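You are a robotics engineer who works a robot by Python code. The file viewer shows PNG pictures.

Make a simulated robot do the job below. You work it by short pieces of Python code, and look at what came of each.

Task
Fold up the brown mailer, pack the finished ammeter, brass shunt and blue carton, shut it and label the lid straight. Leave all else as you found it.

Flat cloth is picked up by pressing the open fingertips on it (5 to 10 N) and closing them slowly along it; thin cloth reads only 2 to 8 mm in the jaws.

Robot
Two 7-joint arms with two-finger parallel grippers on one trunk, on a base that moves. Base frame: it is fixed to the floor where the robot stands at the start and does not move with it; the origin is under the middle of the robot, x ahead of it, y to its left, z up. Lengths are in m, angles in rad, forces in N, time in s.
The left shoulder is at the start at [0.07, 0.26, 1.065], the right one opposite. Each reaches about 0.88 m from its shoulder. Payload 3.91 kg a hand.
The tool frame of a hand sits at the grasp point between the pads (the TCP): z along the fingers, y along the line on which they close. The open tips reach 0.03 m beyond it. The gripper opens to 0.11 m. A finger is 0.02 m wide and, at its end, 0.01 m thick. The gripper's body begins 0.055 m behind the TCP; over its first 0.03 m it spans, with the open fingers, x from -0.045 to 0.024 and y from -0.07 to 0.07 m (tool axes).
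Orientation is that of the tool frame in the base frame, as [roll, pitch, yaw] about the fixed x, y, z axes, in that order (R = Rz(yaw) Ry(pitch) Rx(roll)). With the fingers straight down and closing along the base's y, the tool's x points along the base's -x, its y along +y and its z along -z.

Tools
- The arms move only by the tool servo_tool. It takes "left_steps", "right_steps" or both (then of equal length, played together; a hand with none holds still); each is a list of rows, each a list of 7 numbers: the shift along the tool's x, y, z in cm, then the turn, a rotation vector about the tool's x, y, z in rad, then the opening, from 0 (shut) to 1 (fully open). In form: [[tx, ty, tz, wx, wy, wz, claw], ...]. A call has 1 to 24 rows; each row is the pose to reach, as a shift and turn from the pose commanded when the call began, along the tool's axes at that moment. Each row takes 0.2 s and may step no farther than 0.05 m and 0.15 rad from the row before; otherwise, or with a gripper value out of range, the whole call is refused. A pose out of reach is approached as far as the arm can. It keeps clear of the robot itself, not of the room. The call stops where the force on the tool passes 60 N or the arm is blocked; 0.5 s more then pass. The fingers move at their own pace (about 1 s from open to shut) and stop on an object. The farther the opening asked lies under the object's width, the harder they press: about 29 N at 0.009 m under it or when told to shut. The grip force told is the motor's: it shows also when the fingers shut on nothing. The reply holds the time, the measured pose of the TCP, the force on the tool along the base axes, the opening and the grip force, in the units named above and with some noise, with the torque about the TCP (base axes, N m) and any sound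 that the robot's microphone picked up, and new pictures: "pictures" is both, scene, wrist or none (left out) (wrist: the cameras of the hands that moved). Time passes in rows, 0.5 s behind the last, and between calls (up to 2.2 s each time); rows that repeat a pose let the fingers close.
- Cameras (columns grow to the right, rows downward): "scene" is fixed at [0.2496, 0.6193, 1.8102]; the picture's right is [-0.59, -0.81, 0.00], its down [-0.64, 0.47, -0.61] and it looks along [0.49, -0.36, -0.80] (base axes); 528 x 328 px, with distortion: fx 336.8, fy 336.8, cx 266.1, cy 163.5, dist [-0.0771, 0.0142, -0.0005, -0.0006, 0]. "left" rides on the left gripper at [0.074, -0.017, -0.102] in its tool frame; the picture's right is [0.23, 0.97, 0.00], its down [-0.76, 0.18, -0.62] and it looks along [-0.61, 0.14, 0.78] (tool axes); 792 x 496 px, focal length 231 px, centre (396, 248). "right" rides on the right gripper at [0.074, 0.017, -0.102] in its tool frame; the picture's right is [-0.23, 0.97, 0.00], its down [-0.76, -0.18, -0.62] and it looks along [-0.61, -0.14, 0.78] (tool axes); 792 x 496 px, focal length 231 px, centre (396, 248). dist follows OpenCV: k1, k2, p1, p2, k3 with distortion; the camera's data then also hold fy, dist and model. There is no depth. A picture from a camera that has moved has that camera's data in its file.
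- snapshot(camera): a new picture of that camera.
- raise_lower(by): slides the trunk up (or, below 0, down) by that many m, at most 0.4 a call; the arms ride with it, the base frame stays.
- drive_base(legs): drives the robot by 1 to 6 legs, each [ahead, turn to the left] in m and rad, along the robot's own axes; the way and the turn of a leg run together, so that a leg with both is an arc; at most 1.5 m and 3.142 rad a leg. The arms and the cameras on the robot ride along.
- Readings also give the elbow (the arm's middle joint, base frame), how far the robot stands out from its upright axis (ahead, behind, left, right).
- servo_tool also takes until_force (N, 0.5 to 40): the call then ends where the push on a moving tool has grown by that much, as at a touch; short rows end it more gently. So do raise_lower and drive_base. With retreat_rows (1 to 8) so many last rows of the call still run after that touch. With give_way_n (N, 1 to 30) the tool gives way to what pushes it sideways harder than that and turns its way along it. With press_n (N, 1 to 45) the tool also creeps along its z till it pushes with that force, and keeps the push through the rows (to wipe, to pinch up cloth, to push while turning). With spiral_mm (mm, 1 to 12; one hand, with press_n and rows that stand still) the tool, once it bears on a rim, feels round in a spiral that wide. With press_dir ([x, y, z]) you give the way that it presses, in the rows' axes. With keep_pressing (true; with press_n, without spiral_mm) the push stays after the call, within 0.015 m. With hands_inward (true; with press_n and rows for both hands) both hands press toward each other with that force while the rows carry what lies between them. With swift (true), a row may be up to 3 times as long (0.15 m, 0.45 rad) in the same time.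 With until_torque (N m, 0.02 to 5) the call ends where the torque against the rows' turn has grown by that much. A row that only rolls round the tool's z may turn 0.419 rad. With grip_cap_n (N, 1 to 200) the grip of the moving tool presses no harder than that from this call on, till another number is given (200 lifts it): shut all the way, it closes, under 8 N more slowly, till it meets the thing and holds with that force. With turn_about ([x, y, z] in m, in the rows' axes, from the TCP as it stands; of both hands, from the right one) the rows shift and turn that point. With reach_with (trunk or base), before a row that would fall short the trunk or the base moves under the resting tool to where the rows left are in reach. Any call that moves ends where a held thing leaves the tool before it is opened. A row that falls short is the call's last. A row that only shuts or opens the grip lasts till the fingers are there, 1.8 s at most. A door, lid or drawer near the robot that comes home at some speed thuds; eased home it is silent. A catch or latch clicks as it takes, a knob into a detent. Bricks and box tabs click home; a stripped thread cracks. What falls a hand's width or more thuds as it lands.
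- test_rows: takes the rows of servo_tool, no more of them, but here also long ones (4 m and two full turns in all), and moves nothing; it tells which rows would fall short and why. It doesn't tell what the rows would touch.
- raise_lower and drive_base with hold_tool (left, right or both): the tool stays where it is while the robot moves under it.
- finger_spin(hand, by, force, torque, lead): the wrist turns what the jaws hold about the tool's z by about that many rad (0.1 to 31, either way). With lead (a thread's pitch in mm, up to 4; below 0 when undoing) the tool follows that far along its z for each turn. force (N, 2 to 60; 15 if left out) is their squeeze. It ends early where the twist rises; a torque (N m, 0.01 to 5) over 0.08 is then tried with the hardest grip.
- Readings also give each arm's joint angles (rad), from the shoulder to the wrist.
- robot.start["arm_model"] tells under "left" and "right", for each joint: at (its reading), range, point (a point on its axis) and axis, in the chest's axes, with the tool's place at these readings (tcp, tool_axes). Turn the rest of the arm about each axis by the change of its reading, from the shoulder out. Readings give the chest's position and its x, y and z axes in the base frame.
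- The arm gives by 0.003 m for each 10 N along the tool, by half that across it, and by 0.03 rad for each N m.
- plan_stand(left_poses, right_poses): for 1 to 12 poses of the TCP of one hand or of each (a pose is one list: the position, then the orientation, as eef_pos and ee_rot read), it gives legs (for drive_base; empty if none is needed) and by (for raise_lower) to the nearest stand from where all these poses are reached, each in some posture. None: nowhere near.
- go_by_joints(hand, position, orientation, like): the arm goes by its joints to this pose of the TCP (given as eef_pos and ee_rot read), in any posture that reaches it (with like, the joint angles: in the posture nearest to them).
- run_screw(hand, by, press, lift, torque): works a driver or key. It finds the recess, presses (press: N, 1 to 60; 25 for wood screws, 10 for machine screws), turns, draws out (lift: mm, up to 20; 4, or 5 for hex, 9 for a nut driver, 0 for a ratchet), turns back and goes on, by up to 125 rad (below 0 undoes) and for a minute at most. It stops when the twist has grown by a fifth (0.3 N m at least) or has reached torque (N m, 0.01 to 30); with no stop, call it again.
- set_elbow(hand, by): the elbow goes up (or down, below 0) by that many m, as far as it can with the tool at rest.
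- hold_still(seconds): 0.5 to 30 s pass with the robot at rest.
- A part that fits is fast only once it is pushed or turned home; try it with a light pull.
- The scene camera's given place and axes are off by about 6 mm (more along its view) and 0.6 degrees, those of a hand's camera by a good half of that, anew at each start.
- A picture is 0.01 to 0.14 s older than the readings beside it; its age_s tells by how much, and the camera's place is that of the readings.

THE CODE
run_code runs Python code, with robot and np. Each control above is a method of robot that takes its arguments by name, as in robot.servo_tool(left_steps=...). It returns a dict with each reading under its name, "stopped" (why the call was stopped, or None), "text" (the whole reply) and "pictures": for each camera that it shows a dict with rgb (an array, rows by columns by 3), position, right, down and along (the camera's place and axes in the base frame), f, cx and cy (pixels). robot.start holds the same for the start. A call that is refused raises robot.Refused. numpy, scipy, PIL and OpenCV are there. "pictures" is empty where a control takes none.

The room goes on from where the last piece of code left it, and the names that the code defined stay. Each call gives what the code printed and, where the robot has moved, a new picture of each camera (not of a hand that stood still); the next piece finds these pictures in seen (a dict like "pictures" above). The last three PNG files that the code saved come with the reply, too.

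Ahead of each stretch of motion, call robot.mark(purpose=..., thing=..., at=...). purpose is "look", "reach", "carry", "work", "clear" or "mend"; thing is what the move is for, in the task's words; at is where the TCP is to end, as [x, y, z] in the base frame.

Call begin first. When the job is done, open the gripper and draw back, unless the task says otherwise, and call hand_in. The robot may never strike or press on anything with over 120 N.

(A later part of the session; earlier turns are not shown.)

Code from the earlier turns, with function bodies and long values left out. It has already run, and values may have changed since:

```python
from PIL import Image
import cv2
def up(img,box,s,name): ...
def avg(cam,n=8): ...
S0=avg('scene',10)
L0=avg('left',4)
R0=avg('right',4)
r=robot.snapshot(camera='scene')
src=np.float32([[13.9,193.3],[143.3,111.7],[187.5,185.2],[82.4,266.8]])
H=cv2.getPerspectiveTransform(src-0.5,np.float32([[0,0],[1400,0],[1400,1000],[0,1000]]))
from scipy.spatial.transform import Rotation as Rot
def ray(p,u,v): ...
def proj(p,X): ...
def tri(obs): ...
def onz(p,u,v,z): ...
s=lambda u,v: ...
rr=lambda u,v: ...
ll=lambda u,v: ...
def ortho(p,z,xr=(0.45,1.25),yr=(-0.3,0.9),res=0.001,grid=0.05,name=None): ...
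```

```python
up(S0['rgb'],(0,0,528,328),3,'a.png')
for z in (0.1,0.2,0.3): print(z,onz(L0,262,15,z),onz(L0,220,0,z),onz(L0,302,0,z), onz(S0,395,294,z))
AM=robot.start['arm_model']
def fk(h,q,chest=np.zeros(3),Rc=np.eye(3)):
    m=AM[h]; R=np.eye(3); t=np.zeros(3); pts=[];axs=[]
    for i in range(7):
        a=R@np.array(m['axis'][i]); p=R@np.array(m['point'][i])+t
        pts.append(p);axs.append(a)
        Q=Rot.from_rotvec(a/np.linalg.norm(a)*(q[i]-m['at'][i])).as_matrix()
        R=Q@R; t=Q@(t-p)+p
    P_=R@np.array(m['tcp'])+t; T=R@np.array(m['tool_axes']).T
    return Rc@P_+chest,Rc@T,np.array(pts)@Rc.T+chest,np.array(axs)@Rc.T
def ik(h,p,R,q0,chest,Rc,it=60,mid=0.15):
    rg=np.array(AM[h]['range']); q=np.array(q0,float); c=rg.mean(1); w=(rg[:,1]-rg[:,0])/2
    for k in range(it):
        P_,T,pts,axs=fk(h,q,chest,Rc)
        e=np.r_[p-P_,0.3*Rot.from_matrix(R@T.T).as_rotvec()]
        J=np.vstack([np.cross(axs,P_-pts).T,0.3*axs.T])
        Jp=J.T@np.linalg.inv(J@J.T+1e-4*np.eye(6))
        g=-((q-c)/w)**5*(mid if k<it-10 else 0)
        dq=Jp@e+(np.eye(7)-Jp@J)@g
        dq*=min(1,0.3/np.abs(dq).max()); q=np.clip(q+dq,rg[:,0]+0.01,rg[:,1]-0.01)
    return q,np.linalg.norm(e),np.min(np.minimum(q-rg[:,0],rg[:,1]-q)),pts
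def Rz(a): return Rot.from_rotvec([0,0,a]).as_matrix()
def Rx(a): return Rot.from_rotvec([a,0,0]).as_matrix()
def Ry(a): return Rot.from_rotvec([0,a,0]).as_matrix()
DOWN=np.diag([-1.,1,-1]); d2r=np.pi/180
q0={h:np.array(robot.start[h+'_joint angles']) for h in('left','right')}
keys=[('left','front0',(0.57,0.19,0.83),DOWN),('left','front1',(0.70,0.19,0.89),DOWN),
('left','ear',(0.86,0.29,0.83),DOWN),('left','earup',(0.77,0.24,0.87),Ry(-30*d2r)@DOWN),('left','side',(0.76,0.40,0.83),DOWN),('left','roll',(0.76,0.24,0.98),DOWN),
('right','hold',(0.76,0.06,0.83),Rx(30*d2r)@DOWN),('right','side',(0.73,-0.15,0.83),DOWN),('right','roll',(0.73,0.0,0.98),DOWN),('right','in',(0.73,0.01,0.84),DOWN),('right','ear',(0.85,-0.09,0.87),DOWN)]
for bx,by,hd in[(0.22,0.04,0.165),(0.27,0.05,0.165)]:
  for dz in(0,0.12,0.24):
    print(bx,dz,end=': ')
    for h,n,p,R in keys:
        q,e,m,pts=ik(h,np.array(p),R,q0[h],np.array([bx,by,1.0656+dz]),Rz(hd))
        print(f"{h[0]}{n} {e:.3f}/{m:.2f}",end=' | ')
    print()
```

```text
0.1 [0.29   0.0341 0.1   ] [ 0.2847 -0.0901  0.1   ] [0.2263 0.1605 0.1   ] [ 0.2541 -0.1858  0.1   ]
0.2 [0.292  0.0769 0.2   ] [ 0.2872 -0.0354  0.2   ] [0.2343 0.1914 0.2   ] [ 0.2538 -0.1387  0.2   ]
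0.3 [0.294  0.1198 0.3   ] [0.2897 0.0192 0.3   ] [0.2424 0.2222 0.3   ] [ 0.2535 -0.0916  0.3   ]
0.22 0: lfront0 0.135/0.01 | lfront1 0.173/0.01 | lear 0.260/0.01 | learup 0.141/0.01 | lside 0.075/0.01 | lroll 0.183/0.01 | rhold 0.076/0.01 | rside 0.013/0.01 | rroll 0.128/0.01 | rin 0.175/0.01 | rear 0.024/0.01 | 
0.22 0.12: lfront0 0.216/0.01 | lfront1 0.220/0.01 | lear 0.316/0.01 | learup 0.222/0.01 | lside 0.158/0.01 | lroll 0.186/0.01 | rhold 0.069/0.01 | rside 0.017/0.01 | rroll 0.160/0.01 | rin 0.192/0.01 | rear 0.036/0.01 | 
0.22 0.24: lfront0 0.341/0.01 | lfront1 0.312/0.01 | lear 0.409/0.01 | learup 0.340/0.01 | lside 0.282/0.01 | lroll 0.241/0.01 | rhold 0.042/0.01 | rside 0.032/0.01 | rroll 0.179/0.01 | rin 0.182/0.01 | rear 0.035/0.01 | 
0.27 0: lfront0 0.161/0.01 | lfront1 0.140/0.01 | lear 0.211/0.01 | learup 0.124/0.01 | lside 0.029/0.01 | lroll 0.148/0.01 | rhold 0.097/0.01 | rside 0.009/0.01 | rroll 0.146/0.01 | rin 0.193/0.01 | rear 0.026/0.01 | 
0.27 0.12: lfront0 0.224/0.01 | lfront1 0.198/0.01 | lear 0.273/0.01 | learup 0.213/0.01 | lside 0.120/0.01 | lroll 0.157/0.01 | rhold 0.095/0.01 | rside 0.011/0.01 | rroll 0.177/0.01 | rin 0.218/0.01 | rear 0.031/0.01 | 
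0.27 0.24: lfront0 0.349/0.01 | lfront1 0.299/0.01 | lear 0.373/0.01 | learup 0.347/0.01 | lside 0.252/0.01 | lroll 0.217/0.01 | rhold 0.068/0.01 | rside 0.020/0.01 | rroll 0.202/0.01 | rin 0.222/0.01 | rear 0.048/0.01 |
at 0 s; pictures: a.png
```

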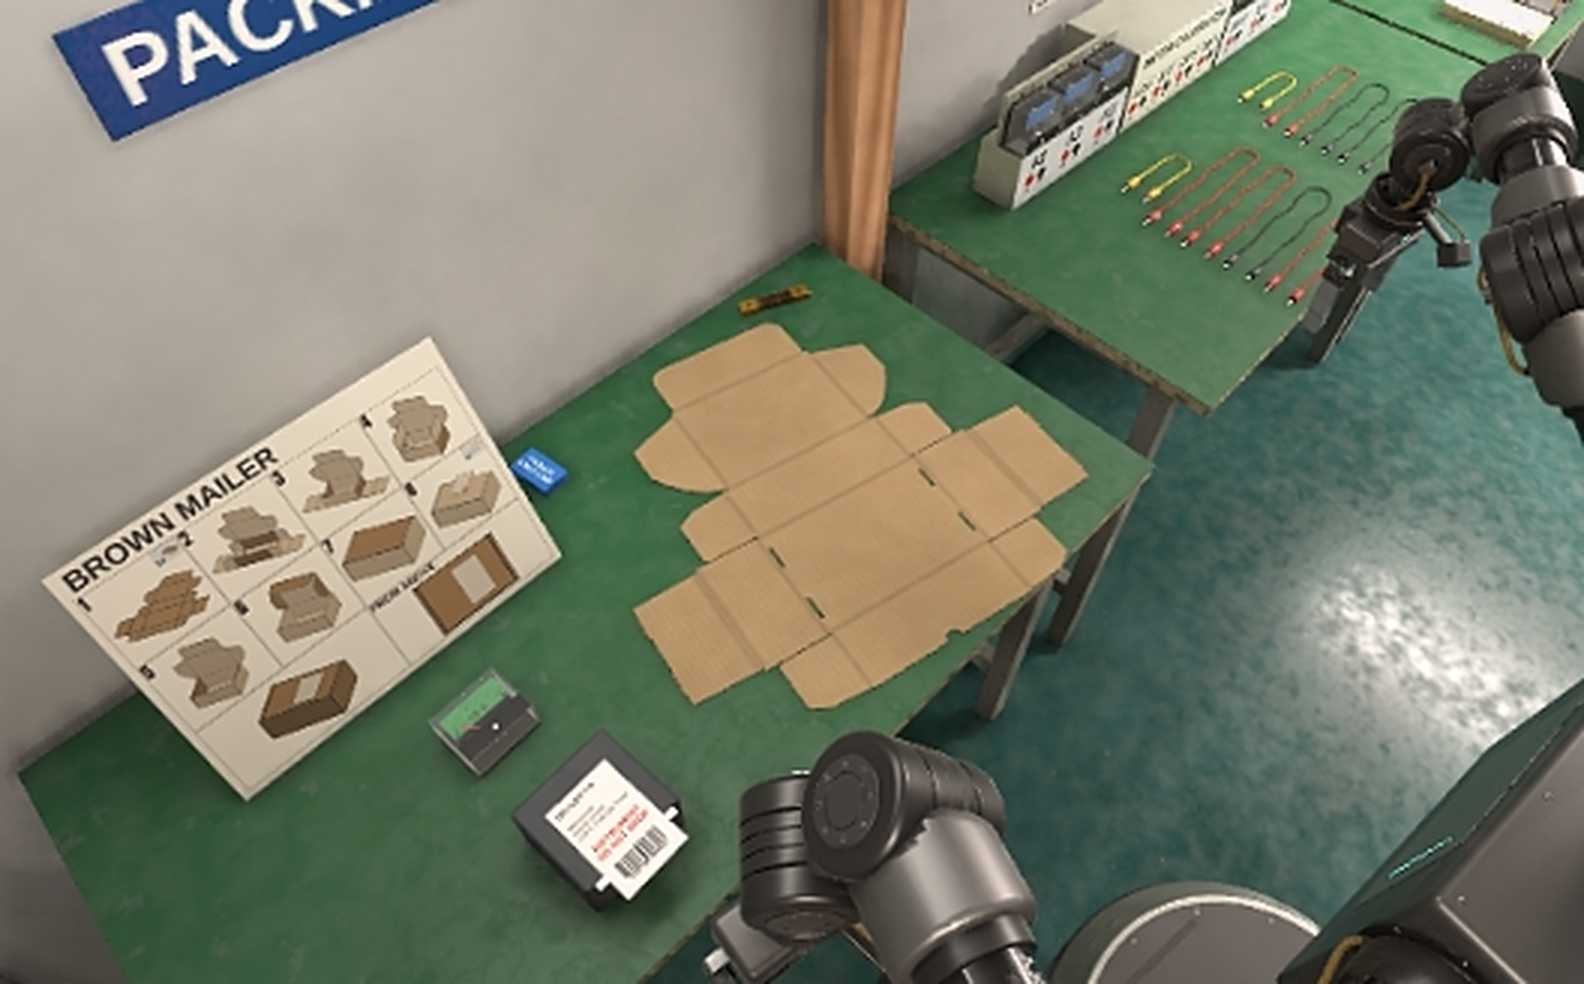

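```python
from scipy.optimize import least_squares
def rod(a,t):
    K=np.array([[0,-a[2],a[1]],[a[2],0,-a[0]],[-a[1],a[0],0]]); return np.eye(3)+np.sin(t)*K+(1-np.cos(t))*K@K
AMn={h:dict(ax=[np.array(a)/np.linalg.norm(a) for a in AM[h]['axis']],pt=np.array(AM[h]['point']),at=np.array(AM[h]['at']),tcp=np.array(AM[h]['tcp']),T=np.array(AM[h]['tool_axes']).T,rg=np.array(AM[h]['range'])) for h in AM}
def fk(h,q,chest=np.zeros(3),Rc=np.eye(3)):
    m=AMn[h]; R=Rc; t=np.array(chest,float); pts=[];axs=[]
    for i in range(7):
        a=R@m['ax'][i]; p=R@m['pt'][i]+t; pts.append(p);axs.append(a)
        Q=rod(a,q[i]-m['at'][i]); R=Q@R; t=Q@(t-p)+p
    return R@m['tcp']+t,R@m['T'],np.array(pts),np.array(axs)
def ik1(h,p,R,q0,chest,Rc,mg=0.03):
    rg=AMn[h]['rg']; c=rg.mean(1); w=(rg[:,1]-rg[:,0])/2
    def f(q):
        P_,T,pts,axs=fk(h,q,chest,Rc)
        return np.r_[P_-p,0.3*Rot.from_matrix(T@R.T).as_rotvec(),0.004*((q-c)/w)**3]
    def J(q):
        P_,T,pts,axs=fk(h,q,chest,Rc)
        return np.vstack([np.cross(axs,P_-pts).T,0.3*axs.T,np.diag(0.012*((q-c)/w)**2/w)])
    s_=least_squares(f,np.clip(q0,rg[:,0]+mg+1e-3,rg[:,1]-mg-1e-3),J,bounds=(rg[:,0]+mg,rg[:,1]-mg),max_nfev=60)
    q=s_.x; return q,np.linalg.norm(s_.fun[:6]),np.min(np.minimum(q-rg[:,0],rg[:,1]-q)),fk(h,q,chest,Rc)[2]
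rng=np.random.default_rng(0)
def ikall(h,p,R,chest,Rc,n=8):
    rg=AMn[h]['rg']; out=[]
    for i in range(n):
        r_=ik1(h,np.array(p),R,rng.uniform(rg[:,0],rg[:,1]),chest,Rc); out.append(r_)
    return sorted(out,key=lambda r:(r[1]>0.002,r[1] if r[1]>0.002 else -r[2]))
for bx,by,hd in[(0.25,0.04,0.165)]:
  for dz in(-0.06,0,0.12,0.24):
    print('dz',dz)
    for h,n,p,R in keys:
        ch=np.array([bx,by,1.0656+dz])
        q,e,m,pts=ik1(h,np.array(p),R,q0[h],ch,Rz(hd))
        q2,e2,m2,pts2=ikall(h,p,R,ch,Rz(hd))[0]
        print(f"  {h[0]}{n:8s} {e:.3f}/{m:.2f}",q.round(1),pts[3].round(2),f" best {e2:.3f}/{m2:.2f}",q2.round(1),pts2[3].round(2))
```

```text
dz -0.06
  lfront0   0.121/0.03 [-1.1  2.5  1.3  2.3 -1.1  0.3  3. ] [0.54 0.55 1.14]  best 0.000/0.11 [ 2.2  0.2 -1.9  2.4 -1.   0.2 -2.7] [0.59 0.4  1.2 ]
  lfront1   0.113/0.03 [-1.1  2.5  1.5  2.1 -1.3  0.4  3. ] [0.54 0.54 1.15]  best 0.113/0.03 [-1.1  2.5  1.5  2.1 -1.3  0.4  3. ] [0.54 0.54 1.15]
  lear      0.131/0.03 [-1.1  2.5  1.1  1.7 -1.1  0.3  2.6] [0.54 0.55 1.14]  best 0.000/0.26 [ 2.   0.1 -2.2  1.1 -1.2  0.6  2.4] [0.63 0.37 1.13]
  learup    0.069/0.03 [-1.1  2.5  1.3  2.2 -1.1 -0.2  2.9] [0.54 0.55 1.14]  best 0.015/0.03 [ 1.9  0.4 -1.6  2.  -1.4 -0.2  3. ] [0.6  0.48 1.11]
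  lside     0.020/0.03 [-1.1  2.5  1.1  1.7 -1.3  0.3  2.5] [0.54 0.55 1.14]  best 0.020/0.03 [-1.1  2.5  1.1  1.7 -1.3  0.3  2.5] [0.54 0.55 1.14]
  lroll     0.111/0.03 [-1.   2.5  1.5  1.9 -1.4  0.5  2.8] [0.52 0.54 1.17]  best 0.000/0.27 [ 2.4  0.1 -2.1  1.5 -1.2  0.8  2.7] [0.55 0.38 1.26]
  rhold     0.064/0.03 [ 2.2 -0.4  2.5  1.8  1.4  0.1 -2.6] [ 0.65 -0.04  1.19]  best 0.000/0.03 [ 2.   0.5 -2.   2.  -0.7  0.2 -3. ] [ 0.71 -0.29  1.13]
  rside     0.017/0.03 [ 2.4 -0.4  2.5  2.2  0.7  0.3 -3. ] [ 0.6  -0.04  1.25]  best 0.020/0.03 [-0.9  2.5  0.9  2.2 -1.1  0.3 -3. ] [ 0.66 -0.35  1.19]
  rroll     0.092/0.03 [ 2.5 -0.4  2.5  1.5  1.4  0.9 -2.1] [ 0.57 -0.05  1.28]  best 0.041/0.03 [ 2.3  0.2 -1.9  1.6 -1.4  0.8  3. ] [ 0.65 -0.21  1.25]
  rin       0.124/0.03 [ 2.3 -0.4  2.5  1.8  1.1  0.6 -2.5] [ 0.63 -0.04  1.22]  best 0.000/0.16 [ 2.2  0.2 -2.1  2.  -1.   0.4 -2.8] [ 0.69 -0.21  1.2 ]
  rear      0.008/0.03 [ 2.3 -0.4  2.5  1.6  0.9  0.6 -2.5] [ 0.63 -0.04  1.22]  best 0.000/0.14 [ 2.1  0.4 -2.1  1.6 -1.2  0.5  2.9] [ 0.69 -0.27  1.18]
dz 0
  lfront0   0.123/0.03 [-1.1  2.5  1.   2.4 -0.9  0.1  3. ] [0.54 0.55 1.19]  best 0.000/0.12 [ 2.   0.1 -2.   2.4 -1.   0.1 -2.7] [0.62 0.39 1.21]
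  lfront1   0.118/0.03 [-1.1  2.5  1.3  2.2 -1.1  0.3  3. ] [0.54 0.55 1.2 ]  best 0.000/0.03 [ 2.4 -0.1 -2.5  1.9 -0.4  0.5 -3. ] [0.55 0.3  1.32]
  lear      0.142/0.03 [-1.1  2.5  1.   1.8 -0.9  0.2  2.6] [0.54 0.55 1.19]  best 0.014/0.03 [ 1.9 -0.4  2.5  1.1  1.   0.7 -2.5] [0.64 0.25 1.17]
  learup    0.080/0.03 [-1.1  2.5  1.1  2.2 -0.9 -0.3  2.9] [0.54 0.55 1.2 ]  best 0.041/0.03 [ 0.5 -0.1 -0.3  2.1  0.  -2.   0.2] [0.5  0.3  0.76]
  lside     0.032/0.03 [-1.1  2.5  0.9  1.8 -1.1  0.3  2.5] [0.54 0.55 1.19]  best 0.000/0.29 [ 1.9  0.5 -2.1  1.6 -1.2  0.3  2.5] [0.57 0.53 1.17]
  lroll     0.104/0.03 [-1.1  2.5  1.5  1.9 -1.4  0.4  2.8] [0.54 0.54 1.21]  best 0.000/0.21 [ 2.2  0.2 -2.1  1.6 -1.2  0.6  2.8] [0.57 0.4  1.29]
  rhold     0.064/0.03 [ 2.  -0.4  2.5  1.8  1.3  0.  -2.7] [ 0.67 -0.03  1.2 ]  best 0.000/0.03 [ 2.   0.4 -2.3  2.  -0.4  0.1 -3. ] [ 0.71 -0.26  1.2 ]
  rside     0.017/0.03 [ 2.2 -0.4  2.5  2.2  0.7  0.2 -3. ] [ 0.64 -0.04  1.27]  best 0.018/0.03 [ 2.2  0.4 -2.5  2.2 -0.8  0.1 -3. ] [ 0.67 -0.3   1.26]
  rroll     0.108/0.03 [ 2.4 -0.4  2.5  1.7  1.3  0.8 -2.3] [ 0.59 -0.04  1.32]  best 0.000/0.11 [ 2.3  0.2 -2.1  1.9 -1.   0.6 -2.9] [ 0.65 -0.23  1.32]
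  rin       0.127/0.03 [ 2.2 -0.4  2.5  1.8  1.1  0.4 -2.6] [ 0.65 -0.03  1.24]  best 0.066/0.03 [ 1.7  0.3 -1.7  1.7 -1.4  0.3  3. ] [ 0.74 -0.23  1.12]
  rear      0.012/0.03 [ 2.2 -0.4  2.5  1.6  0.9  0.5 -2.6] [ 0.65 -0.04  1.25]  best 0.000/0.12 [ 2.   0.4 -2.1  1.6 -1.2  0.4  2.9] [ 0.71 -0.28  1.2 ]
dz 0.12
  lfront0   0.154/0.03 [-1.1  2.5  0.7  2.4 -0.7 -0.2  3. ] [0.54 0.55 1.31]  best 0.000/0.19 [ 1.7  0.1 -2.1  2.2 -1.1 -0.2 -2.8] [0.65 0.38 1.21]
  lfront1   0.150/0.03 [-1.1  2.5  1.   2.2 -0.8  0.1  2.9] [0.54 0.55 1.31]  best 0.006/0.03 [ 1.6  0.2 -1.7  1.8 -1.4 -0.   3. ] [0.64 0.42 1.19]
  lear      0.188/0.03 [-1.1  2.5  0.7  1.9 -0.6  0.1  2.6] [0.54 0.55 1.31]  best 0.000/0.27 [ 1.6  0.1 -2.   0.9 -1.2  0.3  2.3] [0.65 0.38 1.17]
  learup    0.125/0.03 [-1.1  2.5  0.8  2.2 -0.5 -0.4  2.7] [0.54 0.55 1.31]  best 0.000/0.05 [ 1.6  0.3 -1.9  1.9 -1.2 -0.6  3. ] [0.62 0.46 1.19]
  lside     0.086/0.03 [-1.1  2.5  0.6  1.9 -0.7  0.1  2.6] [0.54 0.56 1.3 ]  best 0.000/0.31 [ 1.6  0.5 -2.   1.5 -1.2  0.1  2.4] [0.59 0.53 1.19]
  lroll     0.111/0.03 [-1.1  2.5  1.2  2.  -1.1  0.2  2.8] [0.54 0.55 1.32]  best 0.000/0.16 [ 2.   0.2 -2.   1.7 -1.2  0.3  2.8] [0.61 0.42 1.32]
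  rhold     0.056/0.03 [ 1.7 -0.4  2.5  1.6  1.2 -0.1 -2.7] [ 0.7  -0.03  1.22]  best 0.000/0.16 [ 1.2  0.5 -1.5  1.8 -1.  -0.2  2.8] [ 0.71 -0.3   1.07]
  rside     0.014/0.03 [ 1.9 -0.4  2.5  2.   0.7 -0.1 -2.9] [ 0.69 -0.03  1.28]  best 0.009/0.03 [ 1.4  0.7 -1.6  2.  -1.4 -0.2  3. ] [ 0.69 -0.38  1.13]
  rroll     0.121/0.03 [ 2.2 -0.4  2.5  1.9  1.   0.4 -2.7] [ 0.64 -0.04  1.38]  best 0.000/0.15 [ 2.1  0.2 -2.1  2.  -1.   0.3 -2.9] [ 0.7  -0.21  1.35]
  rin       0.124/0.03 [ 1.8 -0.4  2.5  1.7  1.   0.2 -2.6] [ 0.69 -0.03  1.26]  best 0.000/0.08 [ 1.7  0.2 -2.2  1.9 -1.   0.  -2.9] [ 0.74 -0.19  1.23]
  rear      0.012/0.03 [ 1.9 -0.4  2.5  1.6  0.8  0.3 -2.6] [ 0.68 -0.03  1.28]  best 0.000/0.18 [ 1.7  0.4 -2.   1.5 -1.2  0.1  2.8] [ 0.73 -0.28  1.22]
dz 0.24
  lfront0   0.227/0.03 [-1.1  2.5  0.5  2.4 -0.4 -0.2  2.8] [0.54 0.56 1.42]  best 0.000/0.03 [ 1.5 -0.1 -2.5  2.  -0.7 -0.4 -3. ] [0.65 0.32 1.27]
  lfront1   0.210/0.03 [-1.1  2.5  0.7  2.2 -0.6 -0.1  2.8] [0.54 0.55 1.42]  best 0.000/0.11 [ 1.4  0.1 -1.9  1.6 -1.2 -0.1  2.9] [0.64 0.4  1.25]
  lear      0.258/0.03 [-1.1  2.5  0.5  1.9 -0.4  0.1  2.6] [0.54 0.56 1.42]  best 0.000/0.37 [ 0.9 -0.  -0.2  0.6 -0.9 -1.4  0.9] [0.59 0.34 1.09]
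  learup    0.199/0.03 [-1.1  2.5  0.5  2.2 -0.3 -0.4  2.6] [0.54 0.56 1.42]  best 0.000/0.48 [ 0.3  0.1 -0.4  1.7 -0.6 -1.5  0.9] [0.41 0.35 0.95]
  lside     0.170/0.03 [-1.1  2.5  0.4  1.9 -0.4  0.   2.5] [0.54 0.56 1.42]  best 0.000/0.35 [ 1.3  0.5 -1.8  1.2 -1.1 -0.1  2.2] [0.58 0.51 1.2 ]
  lroll     0.152/0.03 [-1.1  2.5  0.8  2.1 -0.7  0.1  2.8] [0.54 0.55 1.43]  best 0.000/0.23 [ 1.7  0.2 -2.   1.6 -1.2  0.1  2.8] [0.64 0.42 1.33]
  rhold     0.036/0.03 [ 1.5 -0.4  2.5  1.3  1.1 -0.2 -2.5] [ 0.69 -0.03  1.24]  best 0.000/0.47 [ 0.9  0.4 -1.3  1.5 -1.  -0.3  2.4] [ 0.66 -0.28  1.08]
  rside     0.007/0.03 [ 1.6 -0.4  2.5  1.8  0.6 -0.2 -2.7] [ 0.7  -0.03  1.29]  best 0.000/0.19 [ 1.2  0.7 -1.8  1.8 -1.2 -0.4  2.8] [ 0.69 -0.36  1.19]
  rroll     0.119/0.03 [ 1.9 -0.4  2.5  1.8  1.   0.2 -2.7] [ 0.68 -0.03  1.4 ]  best 0.000/0.09 [ 1.8  0.2 -2.2  1.9 -1.   0.  -2.9] [ 0.74 -0.2   1.37]
  rin       0.106/0.03 [ 1.5 -0.4  2.5  1.3  0.8  0.2 -2.4] [ 0.69 -0.03  1.26]  best 0.000/0.06 [ 0.3 -0.  -0.6  1.7  0.4 -2.   0.3] [ 0.49 -0.16  0.95]
  rear      0.000/0.03 [ 1.6 -0.4  2.5  1.4  0.7  0.2 -2.5] [ 0.7  -0.03  1.31]  best 0.000/0.29 [ 1.4  0.4 -1.8  1.3 -1.2 -0.1  2.6] [ 0.73 -0.27  1.23]
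at 0 s; pictures: none, as the robot has not moved
```

```python
qn=np.array([0.6,0.3,-0.5,1.5,-0.3,-1.3,0.6])
keys+= [('left','hold',(0.76,0.19,0.83),Rx(-30*d2r)@DOWN),('right','front0',(0.57,0.06,0.83),DOWN),('right','front1',(0.70,0.06,0.89),DOWN),('left','in',(0.76,0.24,0.84),DOWN),('left','earup60',(0.77,0.24,0.87),Ry(-60*d2r)@DOWN)]
for bx,by,hd in[(0.2,0.03,0.165),(0.27,0.05,0.165)]:
  for dz in(0.2,0.28,0.35):
    print('bx',bx,'dz',dz)
    for h,n,p,R in keys:
        ch=np.array([bx,by,1.0656+dz])
        q,e,m,pts=ik1(h,np.array(p),R,qn,ch,Rz(hd))
        print(f"  {h[0]}{n:8s} {e:.3f}/{m:.2f}",q.round(1),pts[3].round(2))
```

```text
bx 0.2 dz 0.2
  lfront0   0.025/0.03 [ 0.1 -0.  -0.5  2.   0.  -2.   0.3] [0.29 0.28 0.89]
  lfront1   0.035/0.03 [ 0.4 -0.2 -0.4  1.6  0.  -2.   0.2] [0.42 0.25 0.94]
  lear      0.000/0.30 [ 1.  -0.1 -0.1  0.4 -0.4 -1.4  0.4] [0.56 0.31 1.09]
  learup    0.000/0.38 [ 0.4 -0.  -0.3  1.7 -0.5 -1.5  0.6] [0.4  0.31 0.93]
  lside     0.000/0.17 [ 0.6  0.  -0.1  1.2  0.4 -1.8 -0.4] [0.46 0.35 0.97]
  lroll     0.067/0.03 [ 0.7 -0.2 -0.2  1.4  0.  -2.   0.1] [0.5  0.27 1.  ]
  rhold     0.000/0.44 [ 1.   0.4 -1.3  1.4 -1.  -0.2  2.5] [ 0.64 -0.27  1.09]
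  rside     0.013/0.03 [ 0.3  0.   0.   1.7  0.  -2.   0.2] [ 0.44 -0.2   0.91]
  rroll     0.102/0.03 [ 0.5 -0.1 -0.3  1.7  0.  -2.   0.5] [ 0.49 -0.12  0.94]
  rin       0.004/0.03 [ 0.4 -0.1 -0.3  1.6  0.  -2.   0.5] [ 0.47 -0.13  0.93]
  rear      0.000/0.08 [ 0.7 -0.  -0.2  1.3  0.3 -1.9  0. ] [ 0.56 -0.17  0.98]
  lhold     0.001/0.03 [ 0.7 -0.4  0.8  1.  -1.2 -1.9  0.7] [0.5  0.22 1.01]
  rfront0   0.023/0.03 [ 0.1 -0.1 -0.7  1.9  0.  -2.   0.8] [ 0.37 -0.16  0.89]
  rfront1   0.039/0.03 [ 0.4 -0.2 -0.4  1.6  0.  -2.   0.6] [ 0.47 -0.11  0.94]
  lin       0.000/0.12 [ 0.6 -0.1 -0.4  1.3  0.4 -1.9 -0.2] [0.46 0.28 0.97]
  learup60  0.000/0.76 [ 0.4  0.4 -1.   1.8  0.5 -1.   0.5] [0.38 0.44 0.95]
bx 0.2 dz 0.28
  lfront0   0.000/0.16 [ 0.1  0.1 -0.7  1.8  0.4 -1.8  0.1] [0.29 0.31 0.97]
  lfront1   0.000/0.11 [ 0.4 -0.1 -0.5  1.4  0.4 -1.9 -0.1] [0.41 0.27 1.02]
  lear      0.019/0.15 [ 1.  -0.1 -0.1  0.2 -0.  -1.2  0. ] [0.56 0.29 1.17]
  learup    0.000/0.67 [ 0.6  0.3 -0.8  1.4 -0.8 -1.1  1.4] [0.44 0.41 1.05]
  lside     0.000/0.53 [ 0.7  0.1  0.   0.8 -0.9 -1.5  0.7] [0.48 0.39 1.08]
  lroll     0.016/0.03 [ 0.6 -0.2 -0.2  1.4  0.  -2.   0.1] [0.47 0.27 1.06]
  rhold     0.000/0.38 [ 0.8  0.2 -0.9  1.  -1.1 -0.4  2. ] [ 0.59 -0.24  1.09]
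  rside     0.000/0.21 [ 0.2  0.1 -0.2  1.5  0.4 -1.8 -0.1] [ 0.43 -0.21  0.99]
  rroll     0.048/0.03 [ 0.4 -0.1 -0.3  1.6  0.  -2.   0.5] [ 0.48 -0.13  1.01]
  rin       0.000/0.25 [ 0.4 -0.1 -0.4  1.4  0.4 -1.8  0.2] [ 0.46 -0.14  1.01]
  rear      0.000/0.36 [ 0.7  0.   0.1  0.9 -0.9 -1.6  1. ] [ 0.57 -0.18  1.07]
  lhold     0.000/0.31 [ 0.7 -0.1  0.2  0.6 -1.1 -1.2  0.9] [0.5  0.31 1.08]
  rfront0   0.000/0.17 [ 0.1 -0.  -0.8  1.7  0.4 -1.8  0.6] [ 0.38 -0.18  0.97]
  rfront1   0.000/0.09 [ 0.4 -0.1 -0.6  1.5  0.4 -1.9  0.3] [ 0.47 -0.13  1.01]
  lin       0.000/0.31 [ 0.7 -0.1 -0.1  0.9 -0.9 -1.5  0.9] [0.48 0.3  1.07]
  learup60  0.000/0.74 [ 0.4  0.3 -1.1  1.5  0.5 -0.7  0.6] [0.37 0.42 1.02]
bx 0.2 dz 0.35
  lfront0   0.000/0.38 [ 0.1 -0.  -0.5  1.6  0.3 -1.6  0.1] [0.28 0.28 1.04]
  lfront1   0.000/0.25 [ 0.4 -0.1 -0.4  1.3  0.1 -1.7  0.1] [0.4  0.26 1.08]
  lear      0.050/0.15 [ 0.9 -0.1 -0.1  0.2 -0.  -1.   0. ] [0.55 0.29 1.21]
  learup    0.000/0.68 [ 0.6  0.3 -1.   1.2 -0.5 -0.9  1.3] [0.44 0.41 1.12]
  lside     0.000/0.50 [ 0.7  0.1 -0.1  0.5 -0.5 -1.2  0.3] [0.49 0.38 1.15]
  lroll     0.000/0.15 [ 0.6 -0.1 -0.4  1.3  0.4 -1.9 -0.2] [0.46 0.28 1.12]
  rhold     0.000/0.49 [ 0.7  0.1 -0.7  0.7 -1.  -0.5  1.5] [ 0.57 -0.19  1.14]
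  rside     0.000/0.46 [ 0.3  0.1  0.1  1.3 -0.8 -1.5  0.8] [ 0.45 -0.22  1.06]
  rroll     0.000/0.03 [ 0.4 -0.1 -0.4  1.6  0.3 -2.   0.3] [ 0.48 -0.15  1.08]
  rin       0.000/0.37 [ 0.5 -0.  -0.3  1.  -0.9 -1.4  1.3] [ 0.51 -0.16  1.09]
  rear      0.000/0.49 [ 0.8  0.1 -0.2  0.6 -0.8 -1.3  1. ] [ 0.6  -0.19  1.16]
  lhold     0.000/0.24 [ 0.7 -0.2  0.3  0.4 -0.5 -1.2  0.1] [0.5  0.29 1.15]
  rfront0   0.000/0.34 [ 0.1 -0.1 -0.7  1.5  0.1 -1.6  0.8] [ 0.36 -0.17  1.04]
  rfront1   0.000/0.25 [ 0.3 -0.2 -0.5  1.3  0.2 -1.7  0.4] [ 0.45 -0.12  1.07]
  lin       0.000/0.35 [ 0.7 -0.  -0.4  0.6 -0.7 -1.2  0.9] [0.5  0.31 1.15]
  learup60  0.000/0.67 [ 0.4  0.3 -1.1  1.2  0.5 -0.5  0.7] [0.37 0.4  1.08]
bx 0.27 dz 0.2
  lfront0   0.028/0.03 [-0.1  0.  -0.6  2.1  0.  -2.   0.4] [0.3  0.32 0.89]
  lfront1   0.056/0.03 [ 0.2 -0.1 -0.5  1.8  0.  -2.   0.3] [0.42 0.28 0.91]
  lear      0.000/0.22 [ 0.7 -0.1 -0.3  1.1  0.4 -1.8 -0.2] [0.55 0.3  0.99]
  learup    0.000/0.39 [ 0.3  0.1 -0.7  1.9  0.5 -1.6  0.1] [0.43 0.37 0.91]
  lside     0.000/0.03 [ 0.4  0.1 -0.1  1.6  0.3 -2.  -0.3] [0.47 0.37 0.93]
  lroll     0.102/0.03 [ 0.5 -0.2 -0.3  1.7  0.  -2.   0.2] [0.5  0.28 0.94]
  rhold     0.063/0.03 [ 0.4 -0.4  0.5  1.4 -1.4 -1.6  1.3] [ 0.52 -0.05  0.94]
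  rside     0.026/0.03 [ 0.1  0.   0.   2.   0.  -2.   0.1] [ 0.43 -0.19  0.89]
  rroll     0.124/0.03 [ 0.2 -0.1 -0.3  2.   0.  -2.   0.5] [ 0.48 -0.14  0.9 ]
  rin       0.025/0.03 [ 0.2 -0.1 -0.4  1.8  0.  -2.   0.5] [ 0.48 -0.14  0.9 ]
  rear      0.023/0.03 [ 0.4 -0.  -0.1  1.6  0.  -2.   0.2] [ 0.57 -0.15  0.94]
  lhold     0.050/0.03 [ 0.7 -0.4  0.8  0.9 -1.4 -1.9  0.9] [0.55 0.24 1.  ]
  rfront0   0.028/0.03 [-0.   0.  -0.8  2.1  0.  -2.   0.9] [ 0.39 -0.18  0.89]
  rfront1   0.060/0.03 [ 0.2 -0.1 -0.5  1.9  0.  -2.   0.7] [ 0.47 -0.12  0.9 ]
  lin       0.006/0.03 [ 0.4 -0.1 -0.3  1.6  0.  -2.   0.2] [0.47 0.29 0.93]
  learup60  0.000/0.58 [ 0.2  0.3 -0.9  1.9  0.8 -0.9  0.1] [0.37 0.41 0.91]
bx 0.27 dz 0.28
  lfront0   0.000/0.15 [ 0.   0.1 -0.8  1.9  0.4 -1.9  0.3] [0.32 0.35 0.97]
  lfront1   0.000/0.03 [ 0.3 -0.1 -0.6  1.7  0.3 -2.   0.2] [0.43 0.3  0.99]
  lear      0.000/0.38 [ 0.8 -0.  -0.3  0.6 -0.9 -1.3  0.9] [0.59 0.35 1.11]
  learup    0.000/0.65 [ 0.4  0.3 -0.7  1.7 -0.7 -1.3  1.2] [0.44 0.42 1.01]
  lside     0.000/0.27 [ 0.4  0.  -0.1  1.4  0.4 -1.7 -0.5] [0.46 0.35 1.  ]
  lroll     0.048/0.03 [ 0.4 -0.1 -0.3  1.7  0.  -2.   0.2] [0.48 0.29 1.01]
  rhold     0.000/0.50 [ 0.7  0.4 -1.2  1.4 -1.  -0.4  2.3] [ 0.65 -0.28  1.09]
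  rside     0.000/0.16 [ 0.1  0.1 -0.2  1.8  0.5 -1.8 -0.1] [ 0.44 -0.22  0.97]
  rroll     0.068/0.03 [ 0.2 -0.1 -0.3  1.9  0.  -2.   0.5] [ 0.47 -0.14  0.98]
  rin       0.000/0.16 [ 0.2  0.  -0.6  1.6  0.4 -1.8  0.3] [ 0.48 -0.16  0.98]
  rear      0.000/0.16 [ 0.4  0.  -0.2  1.4  0.4 -1.8 -0. ] [ 0.56 -0.17  1.01]
  lhold     0.000/0.03 [ 0.5 -0.4  0.6  1.1 -1.2 -1.7  0.7] [0.5  0.23 1.04]
  rfront0   0.000/0.16 [ 0.   0.1 -1.   1.9  0.3 -1.9  0.8] [ 0.42 -0.2   0.97]
  rfront1   0.002/0.03 [ 0.2 -0.1 -0.5  1.8  0.  -2.   0.7] [ 0.47 -0.13  0.98]
  lin       0.000/0.24 [ 0.4 -0.1 -0.5  1.4  0.4 -1.8 -0.1] [0.46 0.3  1.  ]
  learup60  0.000/0.72 [ 0.2  0.3 -1.   1.7  0.7 -0.7  0.3] [0.37 0.42 0.99]
bx 0.27 dz 0.35
  lfront0   0.000/0.39 [-0.1  0.1 -0.7  1.7  0.4 -1.6  0.2] [0.3  0.33 1.04]
  lfront1   0.000/0.24 [ 0.2 -0.1 -0.6  1.5  0.4 -1.8  0. ] [0.41 0.29 1.06]
  lear      0.000/0.26 [ 0.8 -0.1 -0.2  0.3 -0.1 -1.1  0.1] [0.59 0.31 1.18]
  learup    0.000/0.74 [ 0.5  0.3 -1.   1.5 -0.4 -1.1  1.3] [0.46 0.45 1.1 ]
  lside     0.000/0.54 [ 0.5  0.1 -0.1  1.  -0.9 -1.4  0.7] [0.48 0.4  1.09]
  lroll     0.000/0.03 [ 0.4 -0.1 -0.4  1.6  0.3 -2.   0. ] [0.47 0.31 1.08]
  rhold     0.000/0.57 [ 0.6  0.3 -1.   1.2 -0.9 -0.4  2. ] [ 0.61 -0.25  1.12]
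  rside     0.000/0.39 [ 0.   0.  -0.1  1.6  0.5 -1.6 -0.2] [ 0.43 -0.19  1.04]
  rroll     0.019/0.03 [ 0.2 -0.1 -0.3  1.8  0.  -2.   0.5] [ 0.47 -0.15  1.05]
  rin       0.000/0.34 [ 0.2 -0.1 -0.4  1.4  0.1 -1.6  0.5] [ 0.46 -0.15  1.05]
  rear      0.000/0.42 [ 0.4  0.   0.1  1.1 -0.8 -1.6  0.9] [ 0.57 -0.17  1.09]
  lhold     0.000/0.32 [ 0.7  0.1 -0.7  0.7 -1.1 -0.4  1.4] [0.54 0.38 1.14]
  rfront0   0.000/0.39 [-0.   0.1 -0.9  1.7  0.3 -1.6  0.7] [ 0.39 -0.19  1.04]
  rfront1   0.000/0.23 [ 0.2 -0.  -0.7  1.6  0.4 -1.8  0.4] [ 0.47 -0.14  1.05]
  lin       0.000/0.37 [ 0.5 -0.  -0.3  1.  -0.9 -1.4  1. ] [0.49 0.33 1.09]
  learup60  0.000/0.69 [ 0.2  0.3 -1.1  1.4  0.6 -0.5  0.5] [0.38 0.41 1.06]
at 0 s; pictures: none, as the robot has not moved
```

```python
up(L0['rgb'],(200,170,330,300),8,'a.png')
up(L0['rgb'],(465,210,595,340),8,'b.png')
Rl=Rot.from_euler('xyz',robot.start['left_ee_rot']).as_matrix(); pl=np.array(robot.start['left_eef_pos'])
for sy in(-1,1):
  for x in(-.01,.01):
    for y in(.055,.065):
        print(x,sy*y,proj(L0,pl+Rl@np.array([x,sy*y,0.03]))[0])
```

```text
-0.01 -0.055 [310.8475 210.4047]
-0.01 -0.065 [294.7258 207.238 ]
0.01 -0.055 [310.9826 181.2387]
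0.01 -0.065 [293.4109 177.4807]
-0.01 0.055 [469.8136 241.6298]
-0.01 0.065 [482.7806 244.1768]
0.01 0.055 [482.6456 217.9518]
0.01 0.065 [496.5214 220.9194]
at 0 s; pictures: a.png, b.png
```

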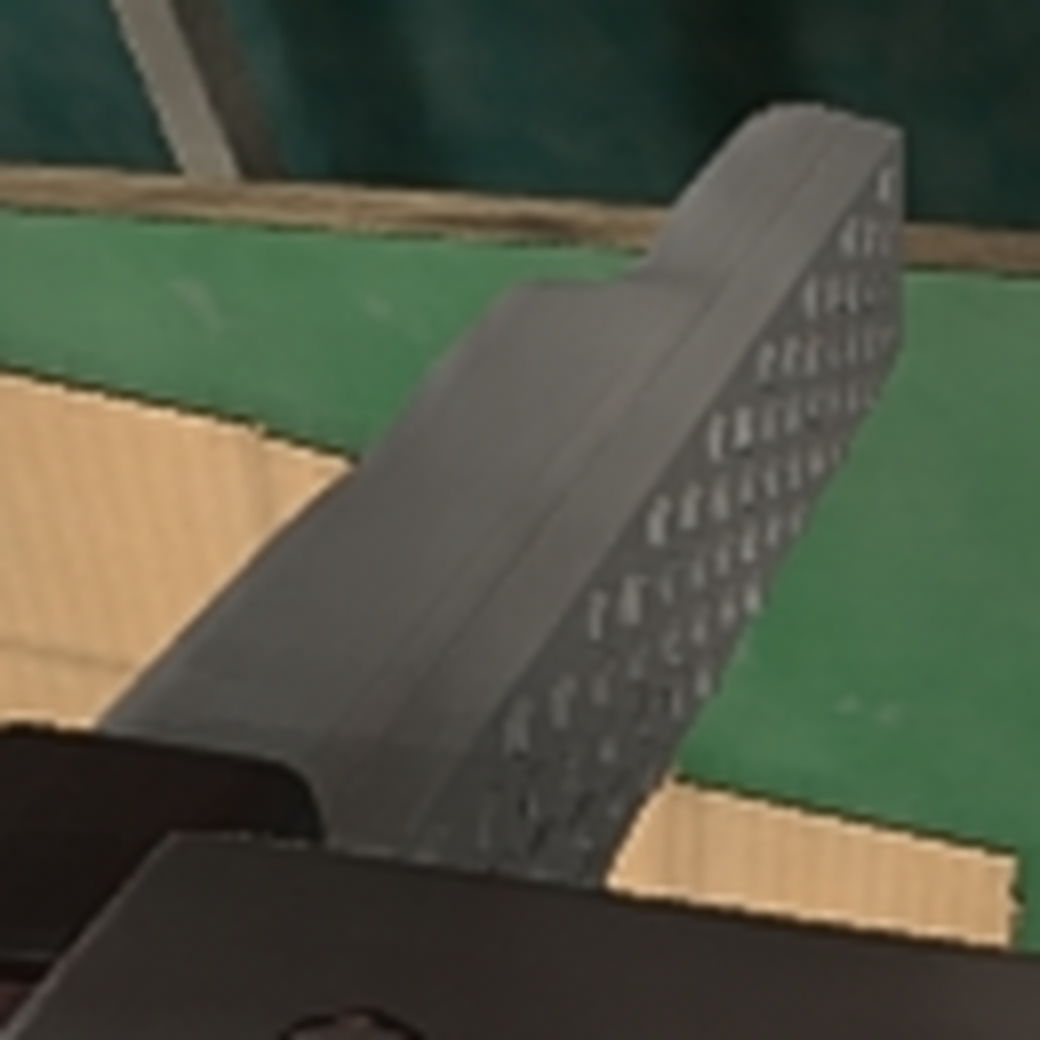

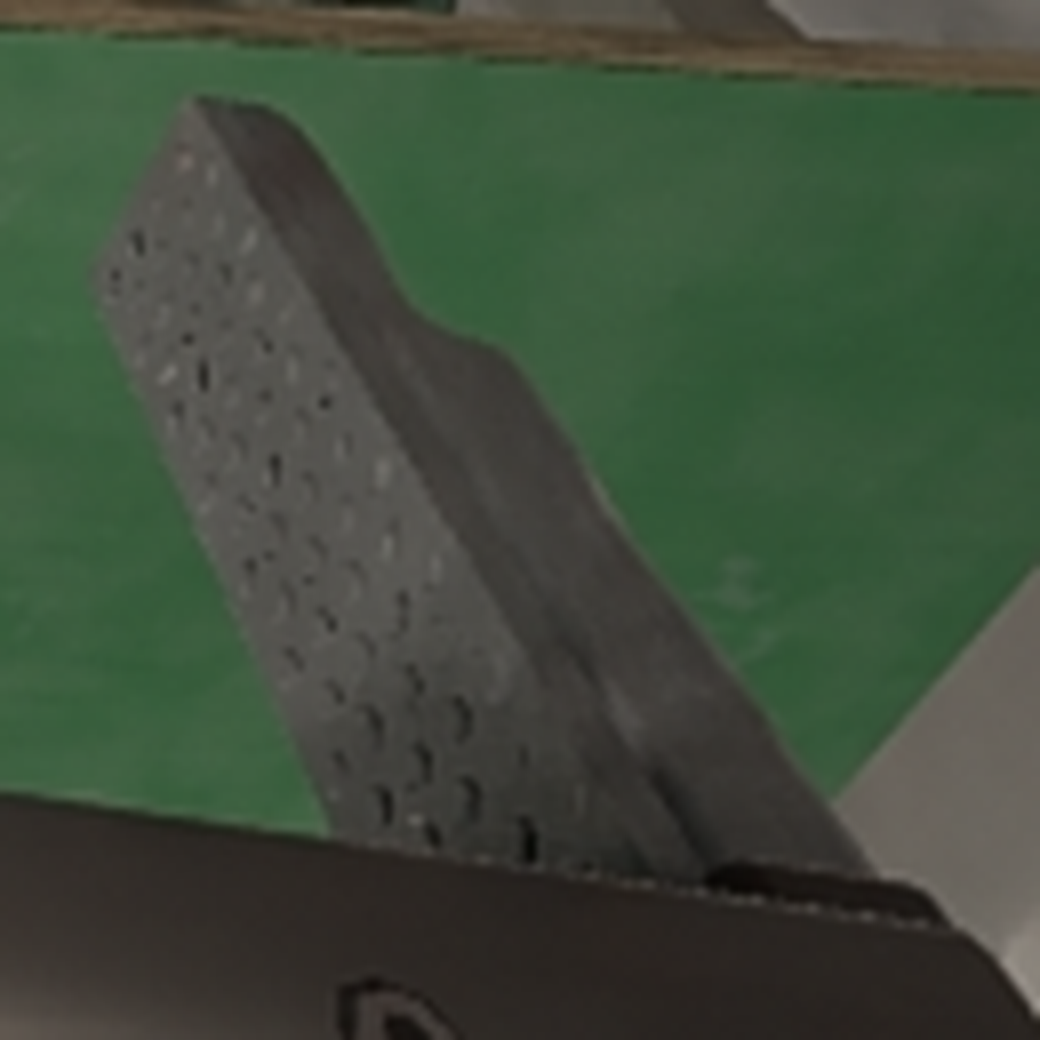

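```python
def pose_of(r,h): return np.array(r[h+'_eef_pos']),Rot.from_euler('xyz',r[h+'_ee_rot']).as_matrix()
last=dict(robot.start); cmd={h:pose_of(last,h) for h in('left','right')}; claw={'left':1.,'right':1.}
LOG=[]
def upd(r,sync=()):
    global last
    last={**last,**{k:v for k,v in r.items() if k!='pictures'}}; LOG.append(r)
    for h in sync:
        p,R=pose_of(last,h); F=R.T@np.array(last[h+'_wrist_force'])
        cmd[h]=(p-R@(F*np.array([.00015,.00015,.0003])),R)
def show(r,hs=('left','right')):
    print('t',r.get('clock'),'stopped:',r.get('stopped'))
    for h in hs:
        if h+'_eef_pos' in r:
            p,R=pose_of(r,h)
            print(f" {h}: p",p,'err mm',((p-cmd[h][0])*1e3).round(1),'rot err %.3f'%Rot.from_matrix(R@cmd[h][1].T).magnitude(),'F',r[h+'_wrist_force'],'M',r[h+'_moment'],'w',r[h+'_width'],'g',r[h+'_gripper_force'],'q',np.round(r[h+'_joint angles'],2))
    known=('clock','left_','right_','trunk travel','robot x','stands out','chest')
    for l in r['text'].split('\n'):
        if not l.startswith(known): print('  >',l)
def mkrows(h,poses):
    p0,R0_=cmd[h]
    return [[*(100*R0_.T@(np.array(p)-p0)),*Rot.from_matrix(R0_.T@R).as_rotvec(),float(np.clip(c,0,1))] for p,R,c in poses]
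def run(left=None,right=None,quiet=False,**kw):
    P_={h:x for h,x in(('left',left),('right',right)) if x}
    n=max(len(x) for x in P_.values())
    P_={h:list(x)+[x[-1]]*(n-len(x)) for h,x in P_.items()}
    nc=int(np.ceil(n/24)); sz=int(np.ceil(n/nc))
    for i in range(0,n,sz):
        a={h+'_steps':[[float(v) for v in row] for row in mkrows(h,x[i:i+sz])] for h,x in P_.items()}
        r=robot.servo_tool(**a,**kw)
        for h,x in P_.items():
            e=x[i:i+sz][-1]; cmd[h]=(np.array(e[0],float),e[1]); claw[h]=e[2]
        soft=r['stopped'] or any(k in kw for k in('press_n','give_way_n'))
        upd(r,sync=list(P_) if soft else ())
        if not quiet or r['stopped']: show(r,list(P_))
        if r['stopped']: break
    return r
from scipy.interpolate import PchipInterpolator
def path(h,wps,v=0.035,w=0.11,n=None,start=None,ease=True):
    """smooth rows through waypoints (p,R,claw)"""
    W=[start or (cmd[h][0],cmd[h][1],claw[h])]+[(np.array(p,float),R,c) for p,R,c in wps]
    seg=[max(np.linalg.norm(b[0]-a[0])/v,Rot.from_matrix(b[1]@a[1].T).magnitude()/w,abs(b[2]-a[2])/0.25,0.05) for a,b in zip(W,W[1:])]
    t=np.r_[0,np.cumsum(seg)]; Pp=PchipInterpolator(t,np.array([x[0] for x in W]))
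    from scipy.spatial.transform import Slerp
    Sl=Slerp(t,Rot.from_matrix([x[1] for x in W]))
    n=n or max(1,int(np.ceil(t[-1]*(1.15 if ease else 1))))
    while True:
        u=np.arange(1,n+1)/n
        if ease: u=u-0.35*np.sin(2*np.pi*u)/(2*np.pi)
        tt=np.clip(u*t[-1],0,t[-1]); out=[(Pp(x),Sl(x).as_matrix(),float(np.interp(x,t,[y[2] for y in W]))) for x in tt]
        A=[W[0]]+out
        if all(np.linalg.norm(b[0]-a[0])<0.049 and Rot.from_matrix(b[1]@a[1].T).magnitude()<0.147 for a,b in zip(A,A[1:])): return out
        n+=1
def both(lw,rw,**k):
    a=path('left',lw,**k); b=path('right',rw,**k); n=max(len(a),len(b))
    return dict(left=path('left',lw,n=n,**k),right=path('right',rw,n=n,**k))
def test(left=None,right=None):
    a={}
    for h,x in(('left',left),('right',right)):
        if x:
            if len(x)>24: x=[x[int(i)] for i in np.linspace(0,len(x)-1,24)]
            a[h+'_steps']=[[float(v) for v in row] for row in mkrows(h,x)]
    print(robot.test_rows(**a)['text'])
BC=np.array([0.741,0.124,0.80]); BY=-2.7*d2r
def B(u,v,w): return BC+Rz(BY)@np.array([u,v,w])
def toB(p): return (np.array(p)-BC)@Rz(BY)
def O(lean=0,roll=0,yaw=0,spin=0):
    "lean: tip points to +u; roll: tip points to +v; yaw about vertical; spin about tool z"
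    return Rz(BY+yaw*d2r)@Rx(roll*d2r)@Ry(-lean*d2r)@DOWN@Rz(spin*d2r)
bx,by,hd=0.269,0.022,0.165
for dz in (0.30,0.33):
  ch=np.array([bx,by,1.0656+dz])
  for h,n,p,R in [('left','app',B(0.06,0.17,0.16),O(15,-4)),('left','ear',B(0.125,0.15,0.03),O(12,-4)),('left','earup',B(0.02,0.114,0.07),O(15)),('left','side',B(0,0.25,0.03),O(12,-4)),('left','top',B(0,0.12,0.165),O(15)),
     ('right','app',B(-0.06,-0.06,0.16),O(20)),('right','hold',B(-0.01,-0.06,0.03),O(20)),('right','front',B(-0.17,0.03,0.03),O(0)),('right','front1',B(-0.03,-0.04,0.09),O(0)),('right','side',B(0,-0.25,0.03),O(12,4)),('right','top',B(0,-0.12,0.19),O(15)),('right','bear',B(0.085,-0.18,0.06),O(0,50))]:
    q,e,m,pts=ik1(h,p,R,qn,ch,Rz(hd)); print(dz,f"  {h[0]}{n:8s} {e:.3f}/{m:.2f}",q.round(1),pts[3].round(2))
```

```text
0.3   lapp      0.000/0.20 [ 0.4 -0.  -0.3  1.6  0.6 -1.8 -0.5] [0.48 0.3  1.03]
0.3   lear      0.000/0.49 [ 0.8  0.1 -0.5  0.7 -0.9 -1.   1. ] [0.57 0.35 1.11]
0.3   learup    0.000/0.35 [ 0.2 -0.  -0.3  1.6  0.1 -1.6  0. ] [0.41 0.28 1.  ]
0.3   lside     0.000/0.39 [ 0.3 -0.   0.3  1.4 -0.8 -1.5  0.3] [0.43 0.32 1.01]
0.3   ltop      0.000/0.11 [ 0.3  0.1 -0.5  1.9  0.5 -1.9 -0.1] [0.44 0.33 1.01]
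0.3   rapp      0.000/0.04 [ 0.4  0.1 -1.1  2.   0.2 -2.   1.1] [ 0.54 -0.21  1.02]
0.3   rhold     0.000/0.49 [ 0.3  0.1 -1.   1.5 -0.1 -1.5  1.2] [ 0.52 -0.21  1.01]
0.3   rfront    0.000/0.21 [ 0.2 -0.2 -1.   1.5  0.2 -1.7  1. ] [ 0.44 -0.12  1.01]
0.3   rfront1   0.000/0.12 [ 0.3 -0.1 -0.8  1.5  0.4 -1.9  0.5] [ 0.51 -0.14  1.02]
0.3   rside     0.000/0.43 [-0.   0.  -0.3  1.8  0.5 -1.5 -0. ] [ 0.4  -0.22  0.99]
0.3   rtop      0.016/0.03 [ 0.3  0.  -0.6  2.   0.  -2.   0.8] [ 0.51 -0.2   1.01]
0.3   rbear     0.000/0.64 [ 0.7  0.6 -1.   1.3 -0.8  0.1  2. ] [ 0.62 -0.38  1.12]
0.33   lapp      0.000/0.29 [ 0.4 -0.1 -0.2  1.6  0.6 -1.7 -0.5] [0.47 0.28 1.06]
0.33   lear      0.000/0.45 [ 0.8  0.1 -0.5  0.6 -0.7 -0.9  0.8] [0.57 0.34 1.14]
0.33   learup    0.000/0.44 [ 0.3  0.  -0.3  1.4 -0.8 -1.4  0.9] [0.44 0.32 1.04]
0.33   lside     0.000/0.52 [ 0.3  0.1  0.1  1.3 -0.9 -1.3  0.6] [0.43 0.36 1.05]
0.33   ltop      0.000/0.21 [ 0.3  0.1 -0.5  1.8  0.5 -1.8 -0.2] [0.42 0.32 1.04]
0.33   rapp      0.000/0.13 [ 0.4  0.1 -1.1  1.9  0.2 -1.9  1.1] [ 0.53 -0.22  1.05]
0.33   rhold     0.000/0.50 [ 0.4  0.1 -1.   1.4 -0.2 -1.4  1.4] [ 0.53 -0.21  1.05]
0.33   rfront    0.000/0.21 [ 0.1 -0.2 -0.9  1.4  0.  -1.6  1.1] [ 0.43 -0.12  1.04]
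0.33   rfront1   0.000/0.21 [ 0.3 -0.1 -0.7  1.5  0.4 -1.8  0.5] [ 0.5  -0.13  1.05]
0.33   rside     0.000/0.49 [ 0.   0.1 -0.1  1.7 -0.8 -1.4  1. ] [ 0.42 -0.25  1.02]
0.33   rtop      0.000/0.05 [ 0.3  0.1 -0.8  1.9  0.3 -2.   0.7] [ 0.53 -0.23  1.05]
0.33   rbear     0.000/0.66 [ 0.6  0.6 -1.   1.1 -0.8  0.2  1.9] [ 0.62 -0.36  1.14]
at 0 s; pictures: none, as the robot has not moved
```

```python
bx,by,hd=0.26*np.sin(.165)/.165,0.26*(1-np.cos(.165))/.165,0.165
appL=(B(0.03,0.20,0.18),O(18,-4)); appR=(B(-0.07,-0.08,0.16),O(22))
robot.mark(purpose='reach',thing='brown mailer',at=appL[0].tolist())
r=robot.raise_lower(by=0.33); upd(r,('left','right')); print(r['chest position'],r['stopped'])
for h,(p,R) in(('left',appL),('right',appR)):
    robot.mark(purpose='reach',thing='brown mailer',at=p.tolist())
    p1=Rz(-hd)@(p-[bx,by,0]); R1=Rz(-hd)@R
    q,e,m,pts=ik1(h,p1,R1,qn,np.array(last['chest position']),np.eye(3)); print(h,p1,q,e,m)
    try:
        r=robot.go_by_joints(hand=h,position=p1.tolist(),orientation=Rot.from_matrix(R1).as_euler('xyz').tolist(),like=q.tolist())
        upd(r,(h,)); show(r,(h,))
    except robot.Refused as ex: print('refused',ex)
print(last['chest position'],last['stands out'])
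```

```text
[-0.0001, 0.0012, 1.3937] None
left [0.5639 0.2112 0.98  ] [ 0.3562 -0.0234 -0.1866  1.6947  0.6208 -1.772  -0.6038] 5.265128909633833e-05 0.23514476735412115
t 10.3 stopped: None
 left: p [0.564  0.2114 0.9802] err mm [ 0. -0.  0.] rot err 0.000 F [0.3, -0.3, 0.1] M [0.01, -0.01, 0.02] w 0.1099 g 0.1 q [ 0.35 -0.04 -0.15  1.7   0.53 -1.76 -0.55]
right [ 0.4072 -0.0415  0.96  ] [ 0.3748  0.1813 -1.1161  1.9581  0.1499 -1.8686  1.1719] 8.35476717975999e-05 0.13853299264487018
t 17.0 stopped: None
 right: p [ 0.4084 -0.0417  0.9608] err mm [-0.1  0.1 -0.2] rot err 0.000 F [-0.8, 0.5, -0.8] M [0.02, 0.0, -0.04] w 0.1097 g 0.1 q [ 0.38  0.18 -1.13  1.96  0.16 -1.87  1.18]
[0.0005, 0.0004, 1.394] [0.596, 0.284, 0.323, 0.373]
at 17 s; pictures: scene, right, left
```

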